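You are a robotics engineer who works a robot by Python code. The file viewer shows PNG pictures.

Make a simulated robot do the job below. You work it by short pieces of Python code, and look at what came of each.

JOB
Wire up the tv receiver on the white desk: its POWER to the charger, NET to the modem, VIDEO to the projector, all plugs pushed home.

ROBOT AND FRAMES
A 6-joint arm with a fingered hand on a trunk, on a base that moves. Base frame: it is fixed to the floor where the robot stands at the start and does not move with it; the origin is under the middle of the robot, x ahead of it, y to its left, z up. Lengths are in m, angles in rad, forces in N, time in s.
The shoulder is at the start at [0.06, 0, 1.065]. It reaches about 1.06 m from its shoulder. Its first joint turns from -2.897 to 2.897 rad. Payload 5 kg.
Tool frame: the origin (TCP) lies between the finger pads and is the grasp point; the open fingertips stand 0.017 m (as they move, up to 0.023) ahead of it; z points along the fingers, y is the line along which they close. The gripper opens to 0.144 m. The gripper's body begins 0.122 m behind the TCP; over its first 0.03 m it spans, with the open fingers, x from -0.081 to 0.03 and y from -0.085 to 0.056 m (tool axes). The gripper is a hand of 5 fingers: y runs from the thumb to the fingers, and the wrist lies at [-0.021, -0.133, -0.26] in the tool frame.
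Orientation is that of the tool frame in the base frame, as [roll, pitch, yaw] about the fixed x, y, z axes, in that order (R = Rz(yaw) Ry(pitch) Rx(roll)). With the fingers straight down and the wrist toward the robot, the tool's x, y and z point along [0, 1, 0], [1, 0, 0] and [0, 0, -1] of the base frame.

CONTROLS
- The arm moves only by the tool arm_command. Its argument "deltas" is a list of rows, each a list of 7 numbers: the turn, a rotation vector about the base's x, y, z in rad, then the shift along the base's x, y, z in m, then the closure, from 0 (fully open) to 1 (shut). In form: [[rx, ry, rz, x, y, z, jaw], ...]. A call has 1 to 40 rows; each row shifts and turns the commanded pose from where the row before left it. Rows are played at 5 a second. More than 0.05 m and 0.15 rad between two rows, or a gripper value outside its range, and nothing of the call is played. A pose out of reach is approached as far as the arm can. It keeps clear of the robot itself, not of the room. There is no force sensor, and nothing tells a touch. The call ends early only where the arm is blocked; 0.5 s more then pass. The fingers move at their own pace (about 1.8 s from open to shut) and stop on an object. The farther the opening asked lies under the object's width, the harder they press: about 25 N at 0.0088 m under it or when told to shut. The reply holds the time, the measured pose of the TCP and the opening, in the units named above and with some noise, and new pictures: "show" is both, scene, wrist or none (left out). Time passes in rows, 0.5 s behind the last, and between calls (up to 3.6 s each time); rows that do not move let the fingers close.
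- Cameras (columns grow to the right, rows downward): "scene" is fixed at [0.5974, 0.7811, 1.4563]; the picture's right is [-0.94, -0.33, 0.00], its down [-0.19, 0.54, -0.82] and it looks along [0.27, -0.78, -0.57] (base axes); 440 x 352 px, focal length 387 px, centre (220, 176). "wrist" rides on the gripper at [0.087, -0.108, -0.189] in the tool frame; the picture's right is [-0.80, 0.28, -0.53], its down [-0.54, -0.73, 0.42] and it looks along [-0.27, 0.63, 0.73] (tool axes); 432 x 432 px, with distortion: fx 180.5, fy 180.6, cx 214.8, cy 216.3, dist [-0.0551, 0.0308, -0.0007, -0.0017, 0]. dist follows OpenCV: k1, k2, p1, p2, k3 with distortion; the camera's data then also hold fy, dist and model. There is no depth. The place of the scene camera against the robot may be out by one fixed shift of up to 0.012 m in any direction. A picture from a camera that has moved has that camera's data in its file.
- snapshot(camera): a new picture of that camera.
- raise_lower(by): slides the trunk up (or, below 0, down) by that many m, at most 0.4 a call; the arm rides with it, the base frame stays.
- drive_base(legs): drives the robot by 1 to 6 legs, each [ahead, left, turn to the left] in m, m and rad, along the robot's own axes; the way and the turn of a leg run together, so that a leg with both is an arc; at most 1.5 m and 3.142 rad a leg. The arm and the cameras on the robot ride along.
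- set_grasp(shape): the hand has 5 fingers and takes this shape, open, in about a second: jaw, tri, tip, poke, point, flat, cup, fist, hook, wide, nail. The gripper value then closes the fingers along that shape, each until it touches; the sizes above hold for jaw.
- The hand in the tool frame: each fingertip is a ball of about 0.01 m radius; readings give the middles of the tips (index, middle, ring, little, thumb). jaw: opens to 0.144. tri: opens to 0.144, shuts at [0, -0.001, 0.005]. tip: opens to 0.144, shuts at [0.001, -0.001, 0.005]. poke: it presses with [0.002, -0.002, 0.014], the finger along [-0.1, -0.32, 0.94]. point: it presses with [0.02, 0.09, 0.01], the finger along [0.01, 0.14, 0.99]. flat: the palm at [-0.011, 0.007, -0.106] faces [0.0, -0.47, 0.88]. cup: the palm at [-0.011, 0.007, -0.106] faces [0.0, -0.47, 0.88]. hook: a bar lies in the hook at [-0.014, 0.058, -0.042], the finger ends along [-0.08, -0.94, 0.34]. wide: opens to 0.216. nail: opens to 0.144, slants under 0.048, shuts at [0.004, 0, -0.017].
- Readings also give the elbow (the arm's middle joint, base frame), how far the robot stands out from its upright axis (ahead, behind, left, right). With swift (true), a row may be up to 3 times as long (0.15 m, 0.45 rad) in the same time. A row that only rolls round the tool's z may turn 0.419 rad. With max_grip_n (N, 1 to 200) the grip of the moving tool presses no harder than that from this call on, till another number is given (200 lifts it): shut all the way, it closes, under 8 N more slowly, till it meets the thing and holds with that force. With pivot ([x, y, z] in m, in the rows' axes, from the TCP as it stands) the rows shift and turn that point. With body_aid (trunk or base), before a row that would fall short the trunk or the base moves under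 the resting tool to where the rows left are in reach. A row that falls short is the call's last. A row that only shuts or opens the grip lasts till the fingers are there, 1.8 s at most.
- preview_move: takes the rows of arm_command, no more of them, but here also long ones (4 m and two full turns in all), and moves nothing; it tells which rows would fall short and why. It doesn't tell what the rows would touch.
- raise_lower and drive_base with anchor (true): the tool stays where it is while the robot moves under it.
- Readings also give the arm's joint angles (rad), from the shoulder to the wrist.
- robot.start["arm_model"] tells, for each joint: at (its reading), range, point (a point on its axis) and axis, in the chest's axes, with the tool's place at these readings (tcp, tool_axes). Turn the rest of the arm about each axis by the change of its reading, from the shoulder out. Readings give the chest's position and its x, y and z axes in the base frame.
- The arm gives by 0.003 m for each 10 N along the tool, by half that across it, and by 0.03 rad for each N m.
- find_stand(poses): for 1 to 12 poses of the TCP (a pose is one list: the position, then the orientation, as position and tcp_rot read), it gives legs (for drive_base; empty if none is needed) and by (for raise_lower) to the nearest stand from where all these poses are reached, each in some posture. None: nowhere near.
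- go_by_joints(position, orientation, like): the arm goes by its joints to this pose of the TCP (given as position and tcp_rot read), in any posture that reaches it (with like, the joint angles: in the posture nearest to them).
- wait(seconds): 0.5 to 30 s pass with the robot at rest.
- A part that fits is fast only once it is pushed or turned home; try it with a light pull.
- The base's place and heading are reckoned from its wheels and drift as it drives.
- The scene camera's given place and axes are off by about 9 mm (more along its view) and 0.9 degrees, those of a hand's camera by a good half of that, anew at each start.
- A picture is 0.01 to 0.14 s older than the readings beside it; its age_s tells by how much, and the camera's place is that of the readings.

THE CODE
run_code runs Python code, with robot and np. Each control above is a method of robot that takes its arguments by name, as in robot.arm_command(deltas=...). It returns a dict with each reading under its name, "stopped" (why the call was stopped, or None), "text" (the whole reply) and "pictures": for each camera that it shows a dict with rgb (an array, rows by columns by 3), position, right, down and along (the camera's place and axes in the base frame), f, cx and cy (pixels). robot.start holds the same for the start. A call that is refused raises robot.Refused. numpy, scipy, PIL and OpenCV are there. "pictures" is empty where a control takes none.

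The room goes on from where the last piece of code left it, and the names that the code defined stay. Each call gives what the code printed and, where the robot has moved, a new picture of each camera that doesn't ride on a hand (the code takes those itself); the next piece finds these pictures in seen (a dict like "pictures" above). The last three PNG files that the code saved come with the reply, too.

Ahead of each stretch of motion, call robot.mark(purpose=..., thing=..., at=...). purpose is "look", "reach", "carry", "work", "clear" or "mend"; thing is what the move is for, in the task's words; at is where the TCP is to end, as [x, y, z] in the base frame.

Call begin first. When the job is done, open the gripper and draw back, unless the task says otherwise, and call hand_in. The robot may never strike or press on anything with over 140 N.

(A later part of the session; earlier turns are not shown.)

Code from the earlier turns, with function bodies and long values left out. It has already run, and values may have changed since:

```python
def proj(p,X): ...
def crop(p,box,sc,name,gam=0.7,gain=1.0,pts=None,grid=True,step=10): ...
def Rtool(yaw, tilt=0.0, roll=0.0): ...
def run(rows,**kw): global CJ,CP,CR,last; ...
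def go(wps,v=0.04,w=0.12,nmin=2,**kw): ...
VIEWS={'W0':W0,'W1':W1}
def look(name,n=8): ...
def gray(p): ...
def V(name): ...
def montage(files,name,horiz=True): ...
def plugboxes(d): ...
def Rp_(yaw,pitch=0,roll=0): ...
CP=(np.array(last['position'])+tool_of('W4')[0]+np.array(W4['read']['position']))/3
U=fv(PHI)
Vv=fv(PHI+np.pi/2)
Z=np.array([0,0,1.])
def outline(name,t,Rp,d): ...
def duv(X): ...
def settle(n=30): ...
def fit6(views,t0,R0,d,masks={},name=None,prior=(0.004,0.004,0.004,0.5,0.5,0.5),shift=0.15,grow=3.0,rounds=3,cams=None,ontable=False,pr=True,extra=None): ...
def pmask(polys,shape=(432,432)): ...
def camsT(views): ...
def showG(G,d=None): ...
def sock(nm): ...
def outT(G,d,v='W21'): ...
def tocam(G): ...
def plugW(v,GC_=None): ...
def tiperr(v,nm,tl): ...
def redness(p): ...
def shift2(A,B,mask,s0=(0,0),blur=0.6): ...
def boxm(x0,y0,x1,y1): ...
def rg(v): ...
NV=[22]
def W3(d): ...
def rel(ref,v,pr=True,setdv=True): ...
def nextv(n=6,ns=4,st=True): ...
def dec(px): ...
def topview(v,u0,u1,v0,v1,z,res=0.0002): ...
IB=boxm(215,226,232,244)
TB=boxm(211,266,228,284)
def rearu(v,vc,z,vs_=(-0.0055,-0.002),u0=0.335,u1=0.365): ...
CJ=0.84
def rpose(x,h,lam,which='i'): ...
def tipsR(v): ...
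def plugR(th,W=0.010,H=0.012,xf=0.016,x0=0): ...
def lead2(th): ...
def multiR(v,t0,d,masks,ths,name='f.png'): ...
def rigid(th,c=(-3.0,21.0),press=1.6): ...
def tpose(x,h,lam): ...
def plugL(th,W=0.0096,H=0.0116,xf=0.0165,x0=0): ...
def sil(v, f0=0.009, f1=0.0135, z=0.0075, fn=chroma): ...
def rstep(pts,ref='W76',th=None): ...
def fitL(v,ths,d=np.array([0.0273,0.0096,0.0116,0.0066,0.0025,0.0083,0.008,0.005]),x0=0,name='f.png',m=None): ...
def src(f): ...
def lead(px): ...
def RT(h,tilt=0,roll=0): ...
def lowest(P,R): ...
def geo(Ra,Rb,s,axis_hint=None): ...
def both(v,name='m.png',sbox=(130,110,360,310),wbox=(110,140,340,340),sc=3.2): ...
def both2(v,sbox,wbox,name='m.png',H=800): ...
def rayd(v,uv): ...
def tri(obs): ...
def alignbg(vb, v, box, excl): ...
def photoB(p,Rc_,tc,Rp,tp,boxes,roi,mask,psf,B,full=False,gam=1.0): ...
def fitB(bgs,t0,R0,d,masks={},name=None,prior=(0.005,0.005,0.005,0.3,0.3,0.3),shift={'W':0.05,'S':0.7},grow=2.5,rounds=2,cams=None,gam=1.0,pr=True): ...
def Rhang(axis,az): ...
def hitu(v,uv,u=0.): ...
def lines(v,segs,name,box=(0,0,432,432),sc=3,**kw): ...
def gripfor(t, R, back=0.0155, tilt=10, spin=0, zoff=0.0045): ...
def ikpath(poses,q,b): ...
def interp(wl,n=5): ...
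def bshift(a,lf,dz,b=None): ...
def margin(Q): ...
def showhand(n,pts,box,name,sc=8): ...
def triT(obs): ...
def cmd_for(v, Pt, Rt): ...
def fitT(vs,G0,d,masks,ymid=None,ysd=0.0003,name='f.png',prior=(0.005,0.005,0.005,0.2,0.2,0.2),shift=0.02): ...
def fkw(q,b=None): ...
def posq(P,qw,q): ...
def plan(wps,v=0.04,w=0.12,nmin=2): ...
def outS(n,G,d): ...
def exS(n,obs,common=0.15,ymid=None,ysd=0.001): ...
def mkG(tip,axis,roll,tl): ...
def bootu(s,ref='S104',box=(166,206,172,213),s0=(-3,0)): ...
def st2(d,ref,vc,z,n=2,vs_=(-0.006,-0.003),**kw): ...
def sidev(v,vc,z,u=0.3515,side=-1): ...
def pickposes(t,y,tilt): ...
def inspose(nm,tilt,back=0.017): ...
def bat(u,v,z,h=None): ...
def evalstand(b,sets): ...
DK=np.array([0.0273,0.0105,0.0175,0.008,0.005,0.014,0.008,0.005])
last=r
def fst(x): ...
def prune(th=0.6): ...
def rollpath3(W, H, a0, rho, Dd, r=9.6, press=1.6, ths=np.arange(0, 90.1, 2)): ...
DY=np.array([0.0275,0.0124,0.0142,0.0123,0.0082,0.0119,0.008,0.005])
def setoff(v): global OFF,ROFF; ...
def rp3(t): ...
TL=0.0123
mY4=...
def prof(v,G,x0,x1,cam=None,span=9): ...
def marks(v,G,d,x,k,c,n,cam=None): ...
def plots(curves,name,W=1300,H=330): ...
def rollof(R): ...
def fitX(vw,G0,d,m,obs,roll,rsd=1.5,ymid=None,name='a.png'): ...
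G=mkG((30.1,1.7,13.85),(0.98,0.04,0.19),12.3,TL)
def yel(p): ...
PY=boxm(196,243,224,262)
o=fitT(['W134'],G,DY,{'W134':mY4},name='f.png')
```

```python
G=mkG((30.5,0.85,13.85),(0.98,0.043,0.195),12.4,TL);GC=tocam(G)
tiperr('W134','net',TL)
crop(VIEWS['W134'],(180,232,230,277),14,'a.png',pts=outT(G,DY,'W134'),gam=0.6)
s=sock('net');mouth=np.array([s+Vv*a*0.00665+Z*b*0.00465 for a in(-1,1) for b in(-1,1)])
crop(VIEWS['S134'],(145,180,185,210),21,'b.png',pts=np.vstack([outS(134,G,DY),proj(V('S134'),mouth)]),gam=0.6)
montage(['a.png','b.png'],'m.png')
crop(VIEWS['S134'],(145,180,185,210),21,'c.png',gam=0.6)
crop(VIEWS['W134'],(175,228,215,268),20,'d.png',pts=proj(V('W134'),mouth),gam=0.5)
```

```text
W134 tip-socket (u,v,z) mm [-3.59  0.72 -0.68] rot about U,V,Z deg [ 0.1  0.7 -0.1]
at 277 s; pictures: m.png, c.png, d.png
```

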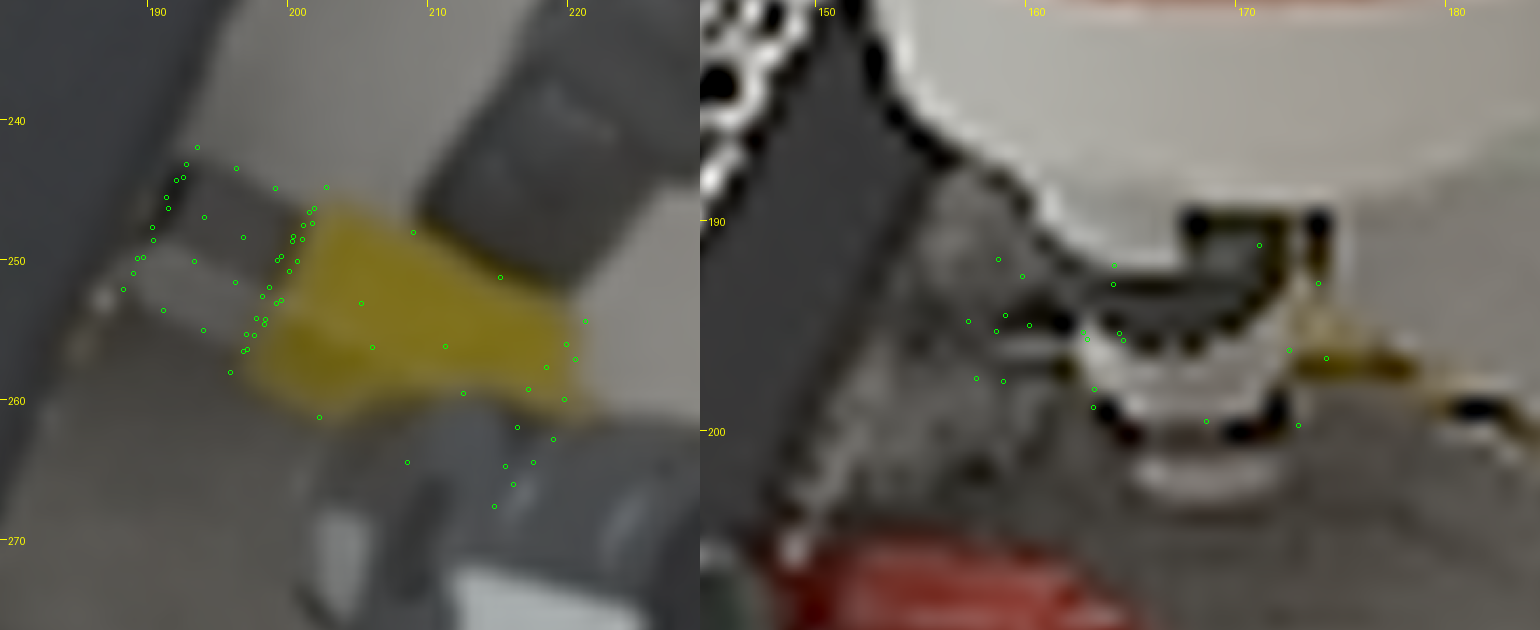

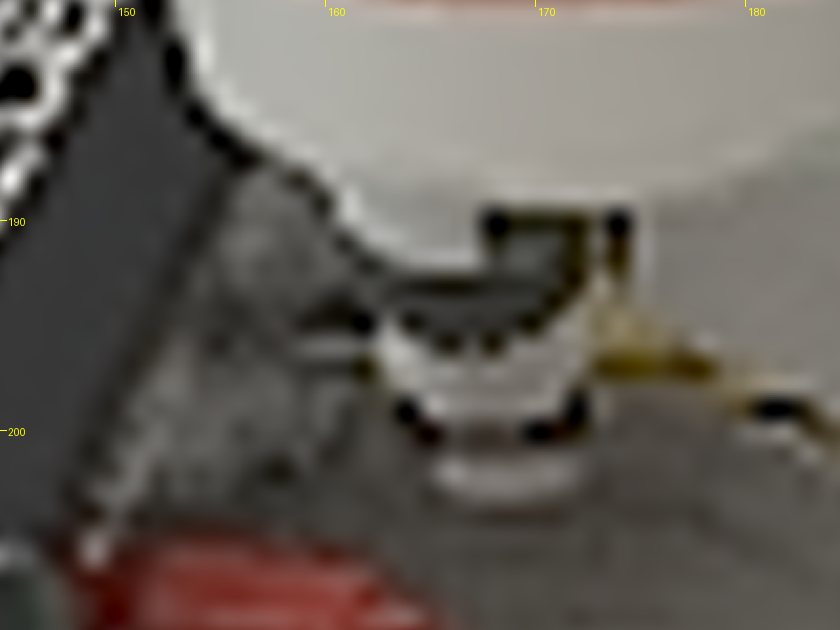

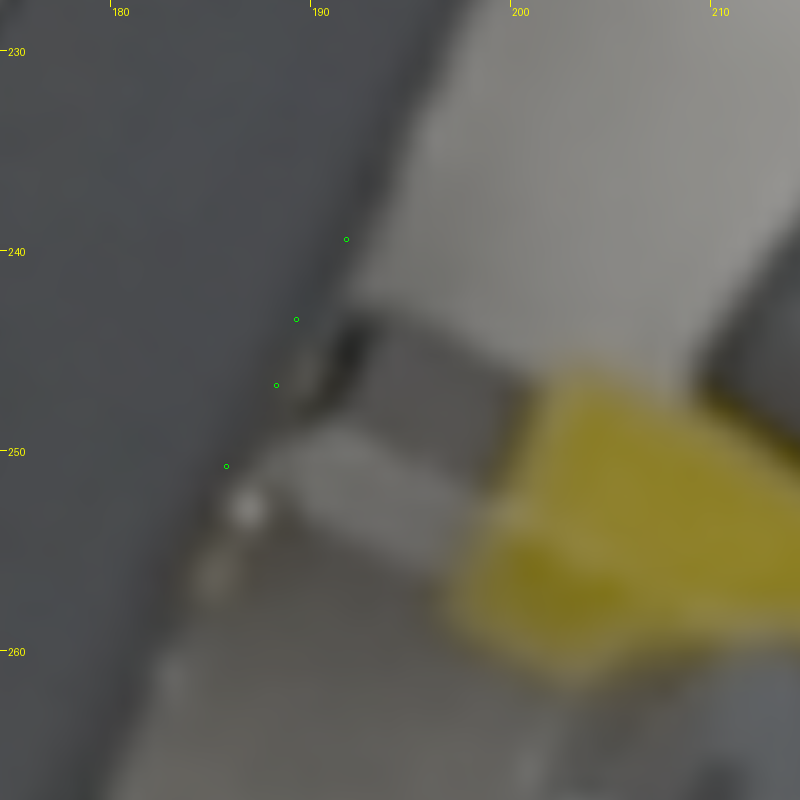

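```python
def yeln(p):
    a=p['rgb'].astype(float);return ((a[...,0]+a[...,1])/2-a[...,2])/(a.sum(2)+30)*300
PRy=boxm(217,251,227,260);PFy=boxm(195,243,206,262)
def stp(d,n=2,ref='W134',gref='W134',nm='net',ns=0,nw=4,col=yeln,**kw):
    d=W3(np.array(d)/1000)
    run([[0,0,0,*(d/n),CJ]]*n,**kw)
    v=nextv(nw,ns);rel(ref,v);e=tiperr(v,nm,TL)*1000;A,B=VIEWS[gref],VIEWS[v]
    a=shift2(col(A),col(B),PFy)[0];s=dec(a);print('front px',a,'thumb',shift2(gray(A),gray(B),TB)[0],'idx',shift2(gray(A),gray(B),IB)[0],'in-hand x,y',s,'=> tip',(e+[s[0],-s[1],0]).round(2))
    return v
def sw(v,d=None,box=(178,230,232,275),name='m.png'):
    d=DY if d is None else d
    crop(VIEWS[v],box,14,'a.png',pts=outT(G,d,v),gam=0.55);crop(VIEWS[v],box,14,'b.png',gam=0.55);montage(['a.png','b.png'],name)
robot.mark(purpose='work',thing='yellow NET plug into the tv receiver',at=list(CP+U*0.016))
v=stp((2.6,-0.7,0.7));sw(v)
```

```text
t 277.2 stop None pos [0.9988 0.0609 0.8018] err mm [-0.8  0.2  1.7] rot err [ 0.0016  0.0002 -0.0017] open 0.0106
  idx [0.0011, 0.0151, 0.0055] thumb [0.0019, -0.0161, 0.0041] q [-0.07, 0.412, 0.0, 1.733, -1.374, 1.286, 1.813] chest [0.3077, 0.0764, 0.9032]
W134 -> W135 n 90 near 53 chi 0.93 dTCP [ 2.09 -0.49  1.65] drot [ 0.1 -1.2  0.4] sd [0.03 0.01 0.03]
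W135 tip-socket (u,v,z) mm [-1.49  0.25  1.01] rot about U,V,Z deg [ 0.2  0.6 -0.1]
front px [0.03 0.03] thumb [ 0.01 -0.  ] idx [ 0.01 -0.08] in-hand x,y [-0.05 -0.02] => tip [-1.54  0.27  1.01]
at 277 s; pictures: scene, m.png
```

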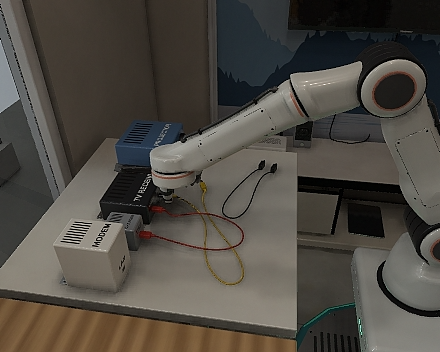

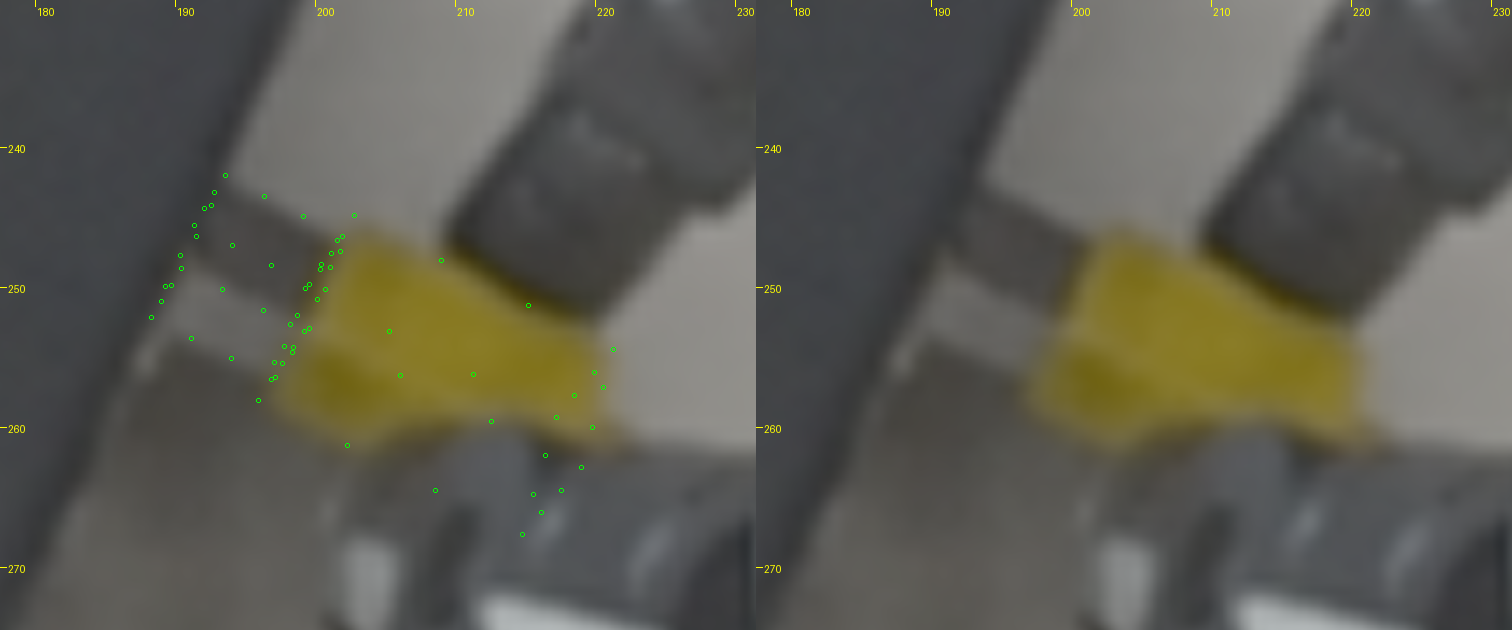

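```python
v=stp((1.2,-0.2,-0.9));sw(v)
```

```text
t 277.9 stop None pos [1.0024 0.0621 0.7993] err mm [1.6 1.4 0.1] rot err [ 0.0016  0.0002 -0.0017] open 0.0106
  idx [0.0011, 0.0151, 0.0055] thumb [0.0019, -0.0161, 0.0041] q [-0.07, 0.419, 0.0, 1.728, -1.374, 1.285, 1.815] chest [0.3077, 0.0764, 0.9032]
W134 -> W136 n 91 near 54 chi 1.24 dTCP [ 4.14 -1.24 -0.49] drot [ 0.9 -1.9  1. ] sd [0.04 0.01 0.04]
W136 tip-socket (u,v,z) mm [ 0.57 -0.48 -1.11] rot about U,V,Z deg [ 0.2  0.5 -0.1]
front px [0.06 0.1 ] thumb [ 0.03 -0.01] idx [-0.06 -0.01] in-hand x,y [-0.13 -0.08] => tip [ 0.44 -0.4  -1.11]
at 278 s; pictures: scene, m.png
```

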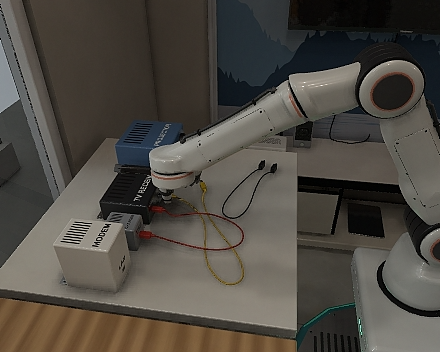

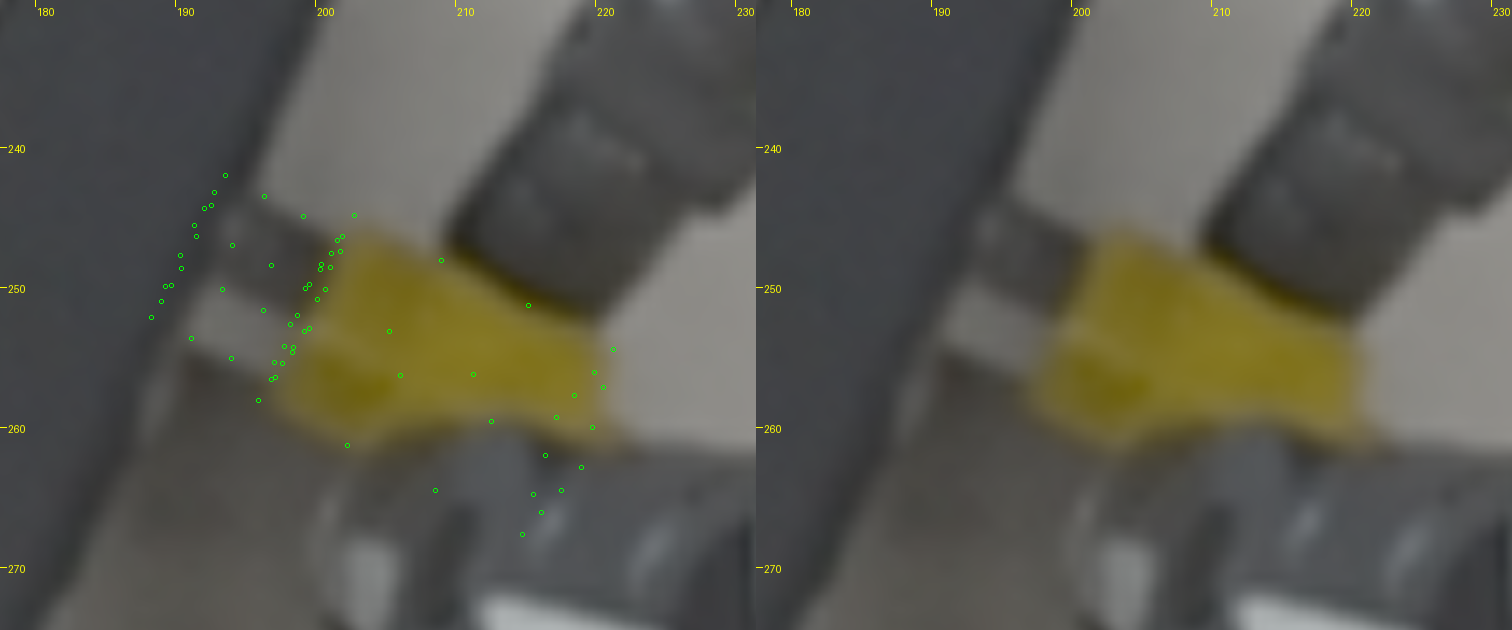

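```python
v=stp((1.2,0.3,0.7));sw(v)
```

```text
t 278.7 stop None pos [1.0035 0.0617 0.8017] err mm [1.5 0.5 1.8] rot err [ 0.0016  0.0002 -0.0017] open 0.0106
  idx [0.0011, 0.0151, 0.0055] thumb [0.0019, -0.0161, 0.0041] q [-0.07, 0.421, 0.0, 1.723, -1.374, 1.288, 1.81] chest [0.3077, 0.0764, 0.9032]
W134 -> W137 n 89 near 53 chi 0.92 dTCP [ 5.12 -0.79  1.09] drot [-0.1 -1.   0. ] sd [0.04 0.02 0.04]
W137 tip-socket (u,v,z) mm [ 1.54 -0.07  0.45] rot about U,V,Z deg [ 0.1  0.6 -0.1]
front px [0.11 0.28] thumb [0.26 0.06] idx [-0.08  0.01] in-hand x,y [-0.28 -0.27] => tip [1.26 0.2  0.45]
at 279 s; pictures: scene, m.png
```

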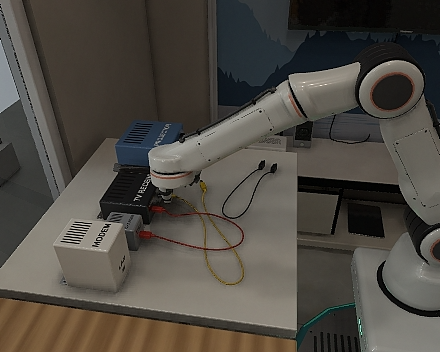

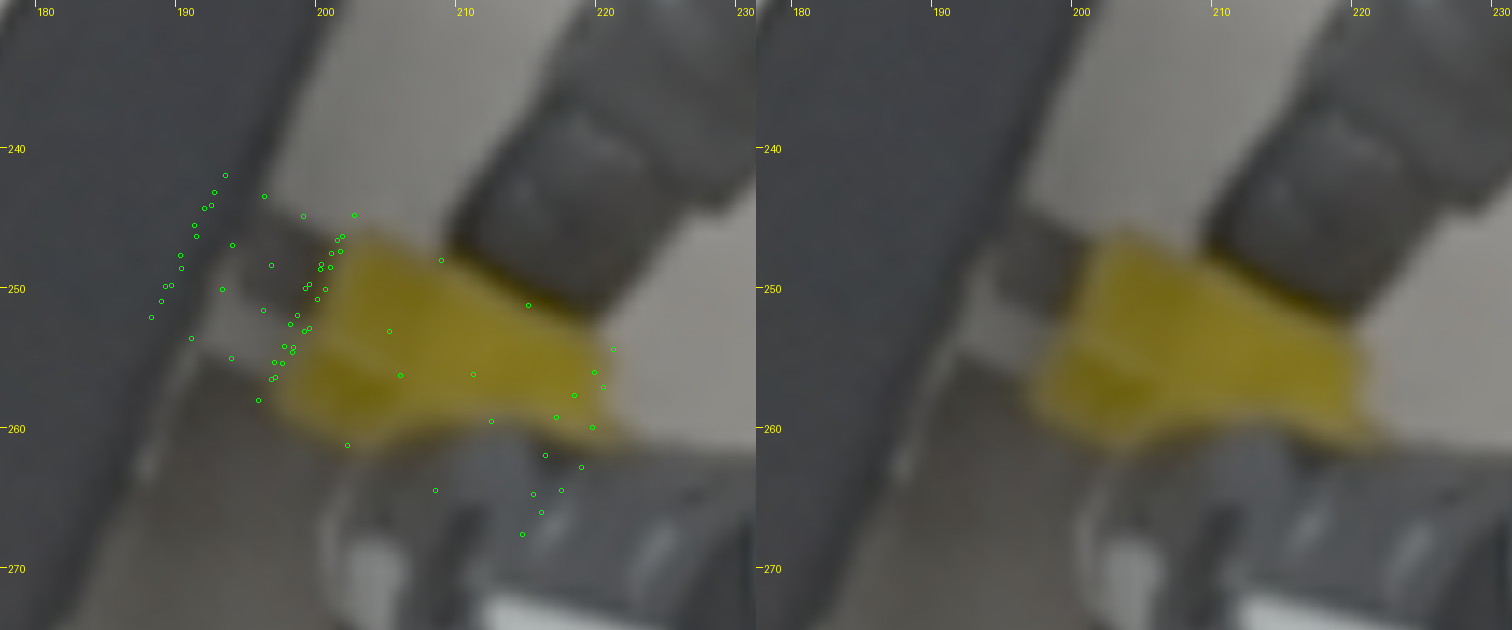

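```python
v=stp((1.6,0.1,-0.1));sw(v)
```

```text
t 279.4 stop None pos [1.0053 0.0616 0.8013] err mm [ 1.8 -0.   1.5] rot err [ 0.0016  0.0002 -0.0037] open 0.0106
  idx [0.0011, 0.0151, 0.0055] thumb [0.0004, -0.016, 0.0039] q [-0.07, 0.428, 0.0, 1.716, -1.374, 1.29, 1.81] chest [0.3075, 0.0763, 0.9032]
W134 -> W138 n 92 near 54 chi 1.27 dTCP [ 6.5  -0.98 -0.42] drot [ 0.2 -1.2 -0.4] sd [0.04 0.02 0.03]
W138 tip-socket (u,v,z) mm [ 2.92 -0.27 -1.06] rot about U,V,Z deg [ 0.2  0.6 -0.2]
front px [0.71 0.12] thumb [0.55 0.16] idx [-0.06 -0.04] in-hand x,y [-0.97  0.36] => tip [ 1.95 -0.63 -1.06]
at 279 s; pictures: scene, m.png
```

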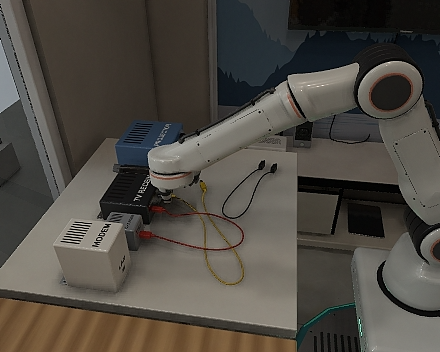

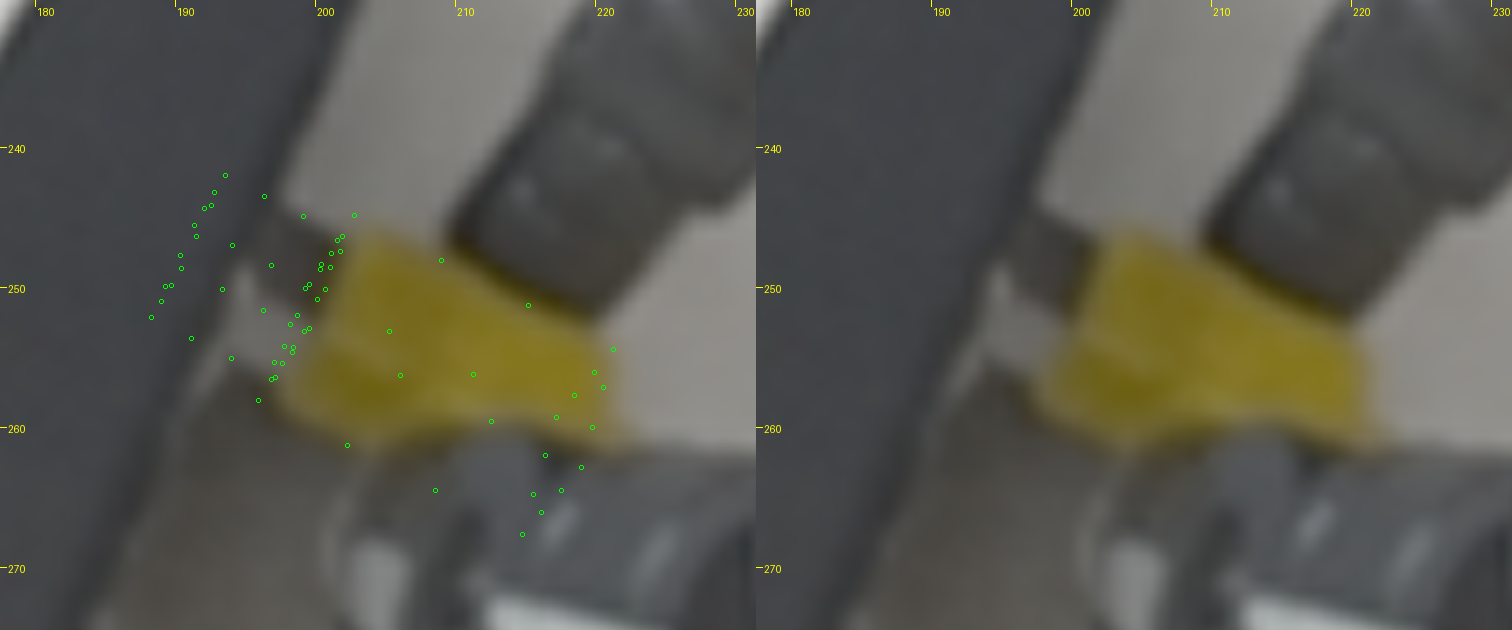

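```python
v=stp((1.6,0.5,0.6),n=3,max_grip_n=13,ns=6);sw(v)
crop(VIEWS['S'+v[1:]],(145,180,185,210),21,'c.png',gam=0.6,pts=outS(int(v[1:]),G,DY))
```

```text
t 280.4 stop None pos [1.0038 0.0623 0.8005] err mm [-1.2 -0.1  0.1] rot err [ 0.0025  0.0004 -0.0045] open 0.0112
  idx [0.0011, 0.0151, 0.0055] thumb [0.0004, -0.016, 0.0039] q [-0.072, 0.429, 0.0, 1.712, -1.372, 1.295, 1.808] chest [0.3057, 0.0771, 0.9045]
W134 -> W139 n 93 near 56 chi 1.39 dTCP [ 6.5  -0.35 -0.19] drot [ 1.  -0.5 -2.2] sd [0.04 0.02 0.03]
W139 tip-socket (u,v,z) mm [ 2.92  0.31 -0.85] rot about U,V,Z deg [ 0.2  0.6 -0.3]
front px [ 0.69 -0.31] thumb [ 0.55 -0.25] idx [-0.23 -0.32] in-hand x,y [-0.73  0.88] => tip [ 2.19 -0.57 -0.85]
at 280 s; pictures: scene, m.png, c.png
```

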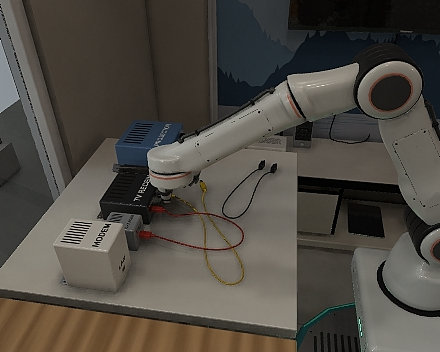

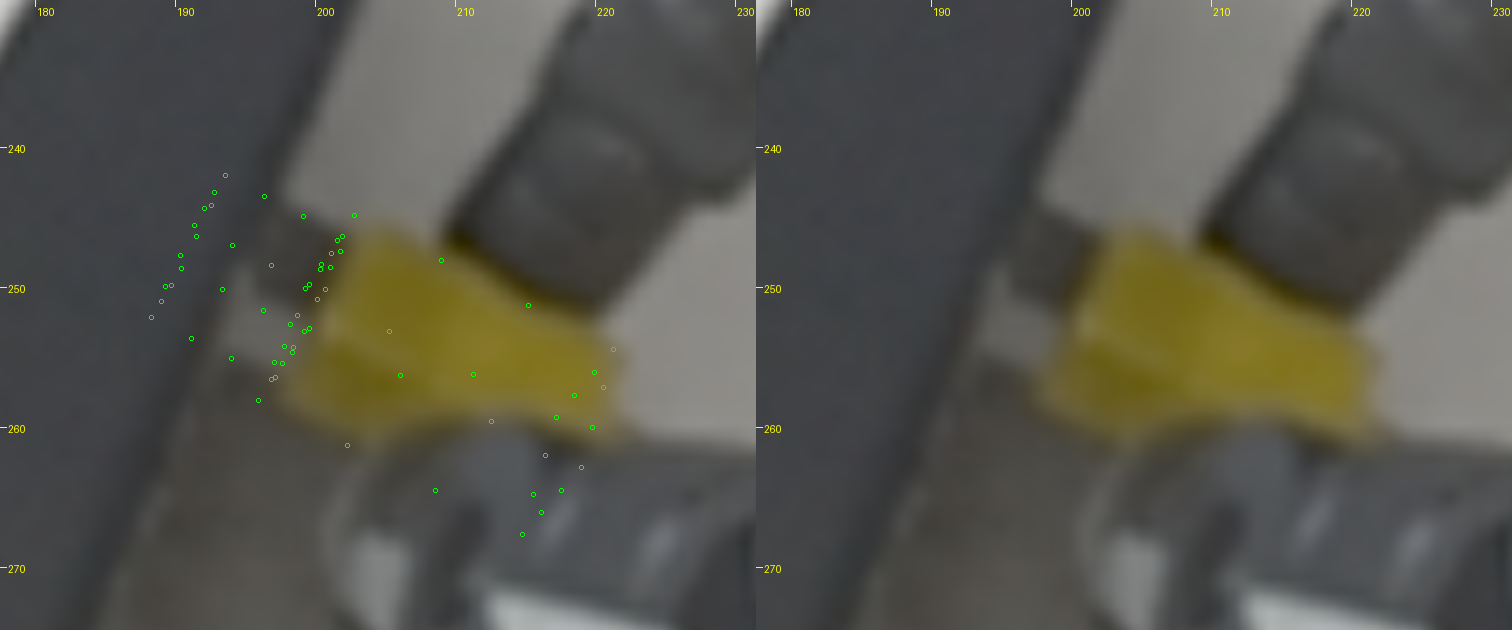

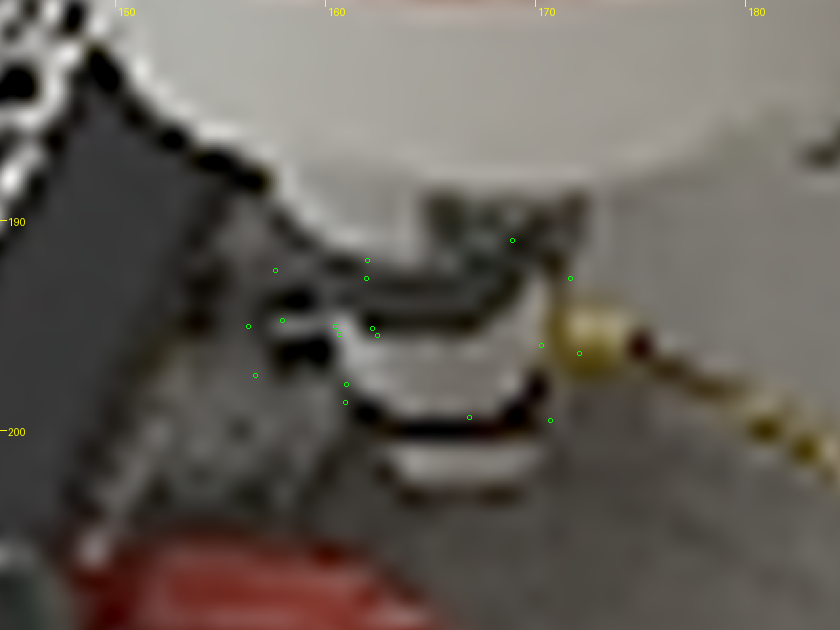

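```python
v=stp((2.2,0.4,0.4),n=3,max_grip_n=14,ns=6);sw(v)
crop(VIEWS['S'+v[1:]],(145,180,185,210),21,'c.png',gam=0.6,pts=outS(int(v[1:]),G,DY))
```

```text
t 281.3 stop None pos [1.0047 0.0624 0.8003] err mm [-2.4 -0.8 -0.5] rot err [ 0.0005  0.004  -0.0067] open 0.0111
  idx [0.0022, 0.015, 0.0054] thumb [0.0005, -0.0155, 0.0038] q [-0.07, 0.431, 0.0, 1.707, -1.37, 1.299, 1.803] chest [0.3055, 0.0771, 0.9045]
W134 -> W140 n 85 near 52 chi 1.07 dTCP [ 7.04 -0.54  0.79] drot [ 0.5  1.5 -5.6] sd [0.05 0.02 0.04]
W140 tip-socket (u,v,z) mm [3.43 0.   0.06] rot about U,V,Z deg [ 0.2  0.7 -0.5]
front px [ 0.66 -0.04] thumb [ 0.65 -0.26] idx [-0.28 -0.5 ] in-hand x,y [-0.83  0.52] => tip [ 2.6  -0.52  0.06]
at 281 s; pictures: scene, m.png, c.png
```

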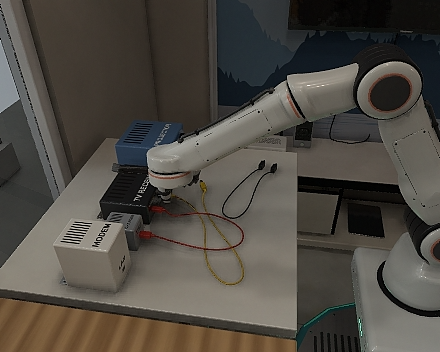

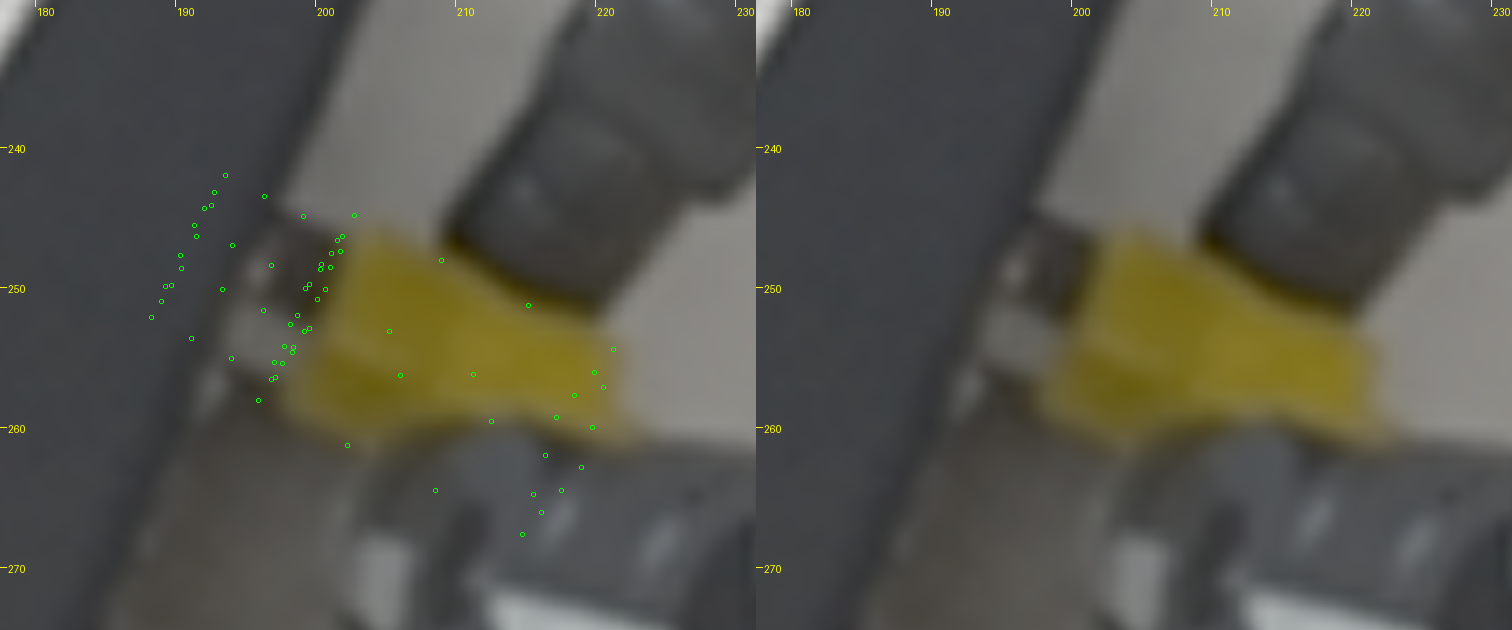

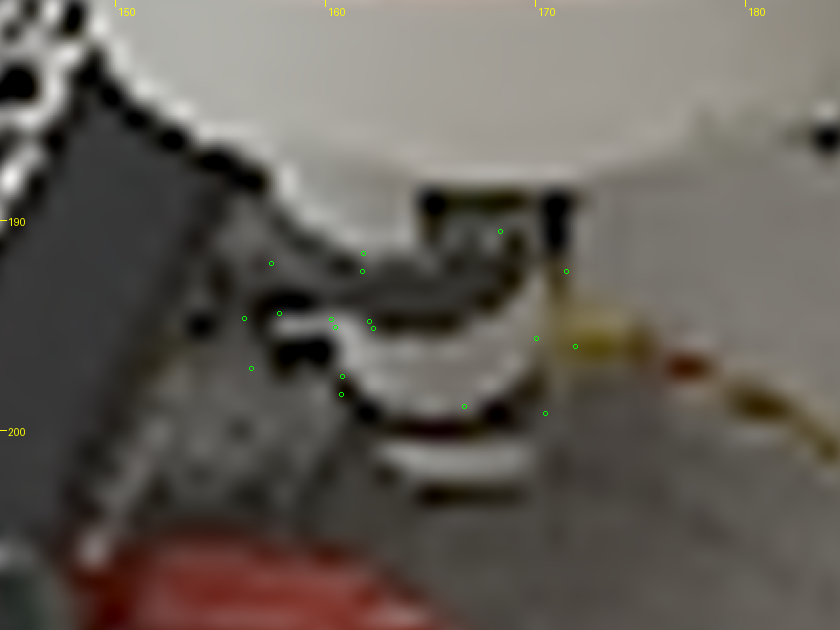

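```python
v=stp((2.2,0.5,0.0),n=3,max_grip_n=15,ns=6);sw(v)
crop(VIEWS['S'+v[1:]],(145,180,185,210),21,'c.png',gam=0.6,pts=outS(int(v[1:]),G,DY))
```

```text
t 282.2 stop None pos [1.0058 0.064  0.8014] err mm [-3.4 -0.1  0.6] rot err [ 0.0015  0.0043 -0.0095] open 0.0112
  idx [0.0012, 0.0149, 0.0062] thumb [0.0005, -0.0155, 0.0038] q [-0.07, 0.438, 0.0, 1.698, -1.368, 1.3, 1.799] chest [0.3054, 0.0771, 0.9045]
W134 -> W141 n 86 near 54 chi 1.69 dTCP [ 8.99 -0.58 -0.29] drot [ 1.9  0.4 -4.6] sd [0.04 0.02 0.03]
W141 tip-socket (u,v,z) mm [ 5.4   0.   -0.98] rot about U,V,Z deg [ 0.3  0.7 -0.4]
front px [ 1.24 -0.03] thumb [ 0.87 -0.24] idx [-0.06 -0.49] in-hand x,y [-1.57  0.93] => tip [ 3.83 -0.93 -0.98]
at 282 s; pictures: scene, m.png, c.png
```

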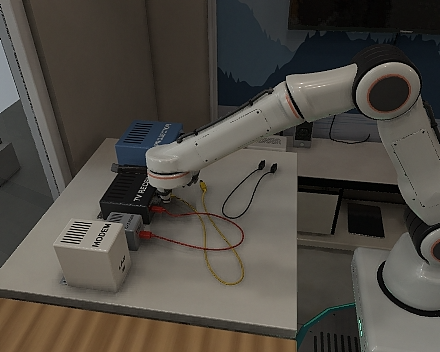

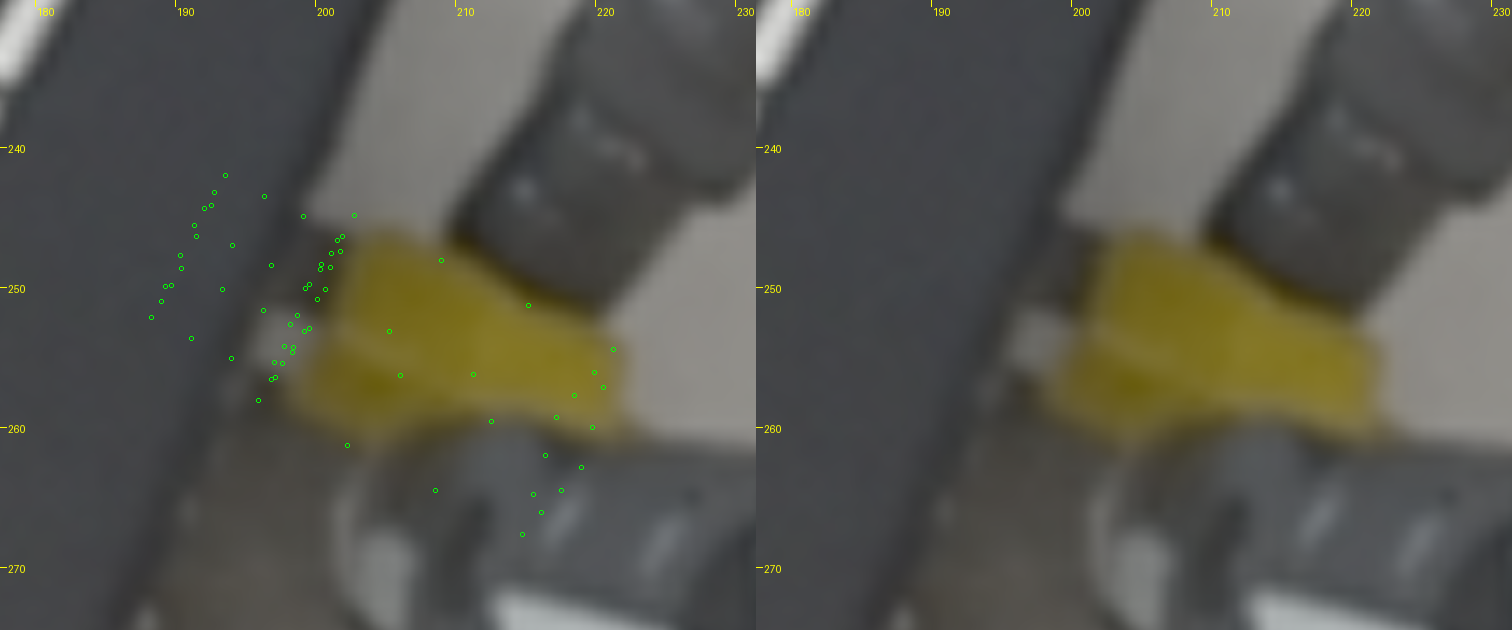

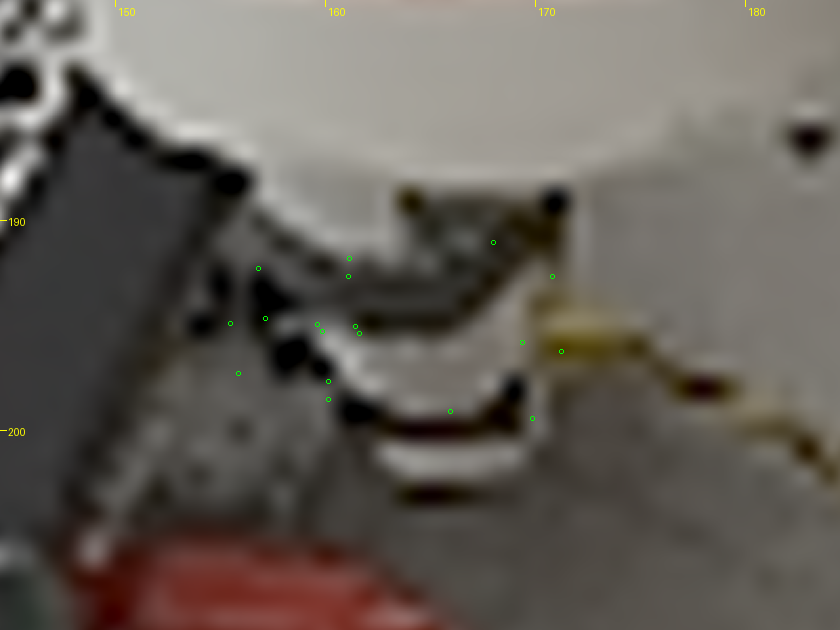

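```python
v=stp((4.2,0.6,0.6),n=4,ns=6);sw(v)
crop(VIEWS['S'+v[1:]],(145,180,185,210),21,'c.png',gam=0.6,pts=outS(int(v[1:]),G,DY))
```

```text
t 283.2 stop None pos [1.0098 0.0656 0.8007] err mm [-3.4  0.1 -0.7] rot err [ 0.0034  0.0048 -0.0102] open 0.0113
  idx [0.0013, 0.0158, 0.0061] thumb [-0.0008, -0.0151, 0.0045] q [-0.072, 0.449, 0.0, 1.682, -1.367, 1.307, 1.791] chest [0.3052, 0.077, 0.9045]
W134 -> W142 n 85 near 53 chi 1.13 dTCP [11.99 -0.13 -0.01] drot [ 0.9  4.2 -8.7] sd [0.04 0.02 0.04]
W142 tip-socket (u,v,z) mm [ 8.36  0.32 -0.82] rot about U,V,Z deg [ 0.2  0.9 -0.6]
front px [1.49 0.29] thumb [ 1.11 -0.23] idx [ 0.18 -0.5 ] in-hand x,y [-2.05  0.71] => tip [ 6.31 -0.39 -0.82]
at 283 s; pictures: scene, m.png, c.png
```

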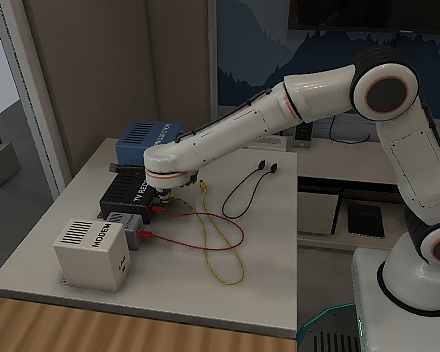

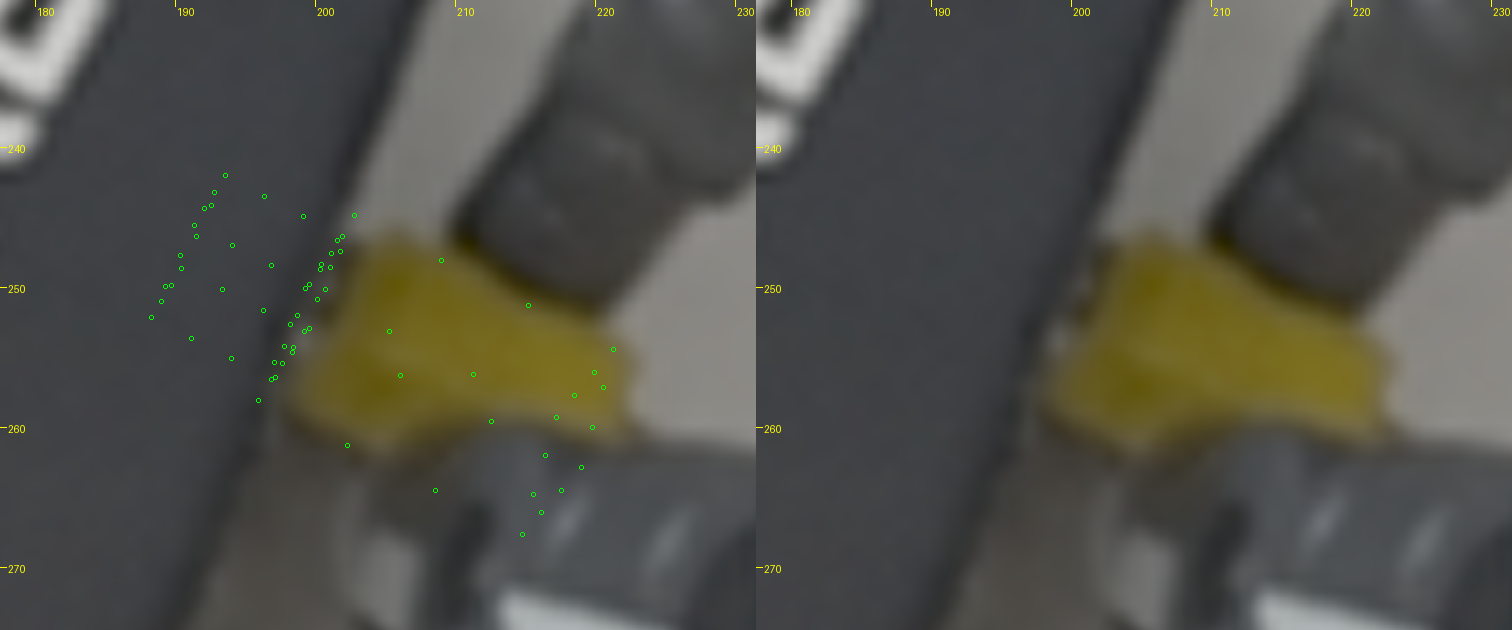

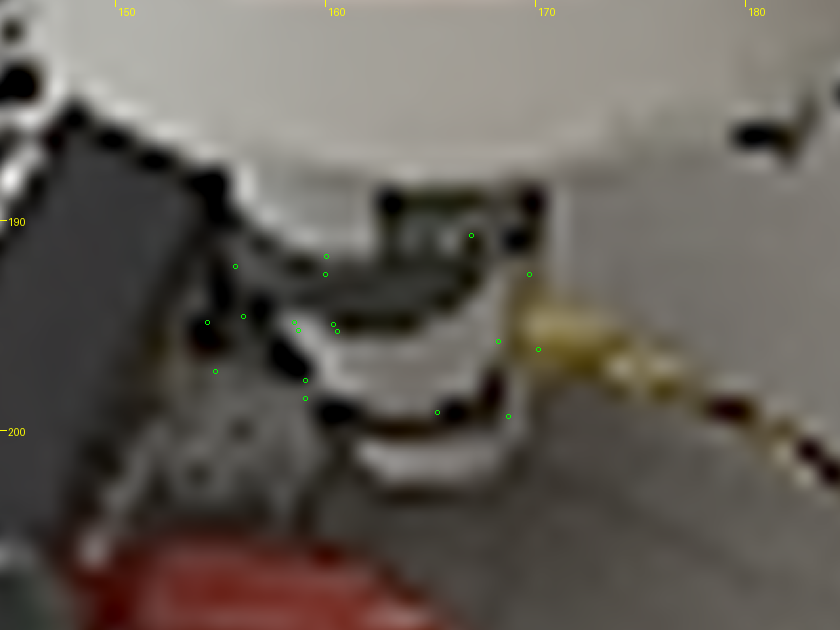

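```python
def rearc(v,vc,z,col='y',vs_=(-0.006,-0.002),u0=0.328,u1=0.365):
    I,us,vs=topview(v,u0,u1,vc-0.016,vc+0.016,z)
    Rd={'y':((I[...,0]+I[...,1])/2-I[...,2]),'r':I[...,0]-I[...,1],'k':-I.mean(2)}[col]
    pr=Rd[(vs-vc>vs_[0])&(vs-vc<vs_[1])].mean(0);bg=pr[:10].mean();pr=pr-bg;lev=np.median(pr[pr>0.7*pr.max()]);h=lev/2
    i=np.where(pr>h)[0].min();return round((us[i]-0.0002*(pr[i]-h)/(pr[i]-pr[i-1]))*1000,2)
sN=duv(sock('net'))
for w in ['W134','W137','W138','W139','W140','W141','W142']: print(w,rearc(w,sN[1],sN[2]+0.0062))
v=stp((5.0,0.7,0.4),n=4,ns=6);sw(v);print(rearc(v,sN[1],sN[2]+0.0062))
crop(VIEWS['S'+v[1:]],(145,180,185,210),21,'c.png',gam=0.6,pts=outS(int(v[1:]),G,DY))
```

```text
W134 334.69
W137 339.01
W138 340.32
W139 340.31
W140 340.01
W141 342.03
W142 343.91
t 284.4 stop None pos [1.0134 0.0644 0.8006] err mm [-4.6 -2.7 -1.2] rot err [ 0.0033  0.0089 -0.011 ] open 0.0104
  idx [0.0013, 0.0158, 0.0061] thumb [-0.0025, -0.0147, 0.0034] q [-0.072, 0.459, 0.0, 1.665, -1.363, 1.314, 1.78] chest [0.3055, 0.0779, 0.9031]
W134 -> W143 n 83 near 53 chi 2.15 dTCP [15.6   0.17  0.19] drot [ 2.5  4.  -6.3] sd [0.05 0.02 0.04]
W143 tip-socket (u,v,z) mm [11.97  0.7  -0.62] rot about U,V,Z deg [ 0.3  0.9 -0.5]
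front px [3.8  0.85] thumb [ 1.97 -0.11] idx [ 0.24 -0.79] in-hand x,y [-5.28  1.67] => tip [ 6.69 -0.97 -0.62]
344.74
at 284 s; pictures: scene, m.png, c.png
```

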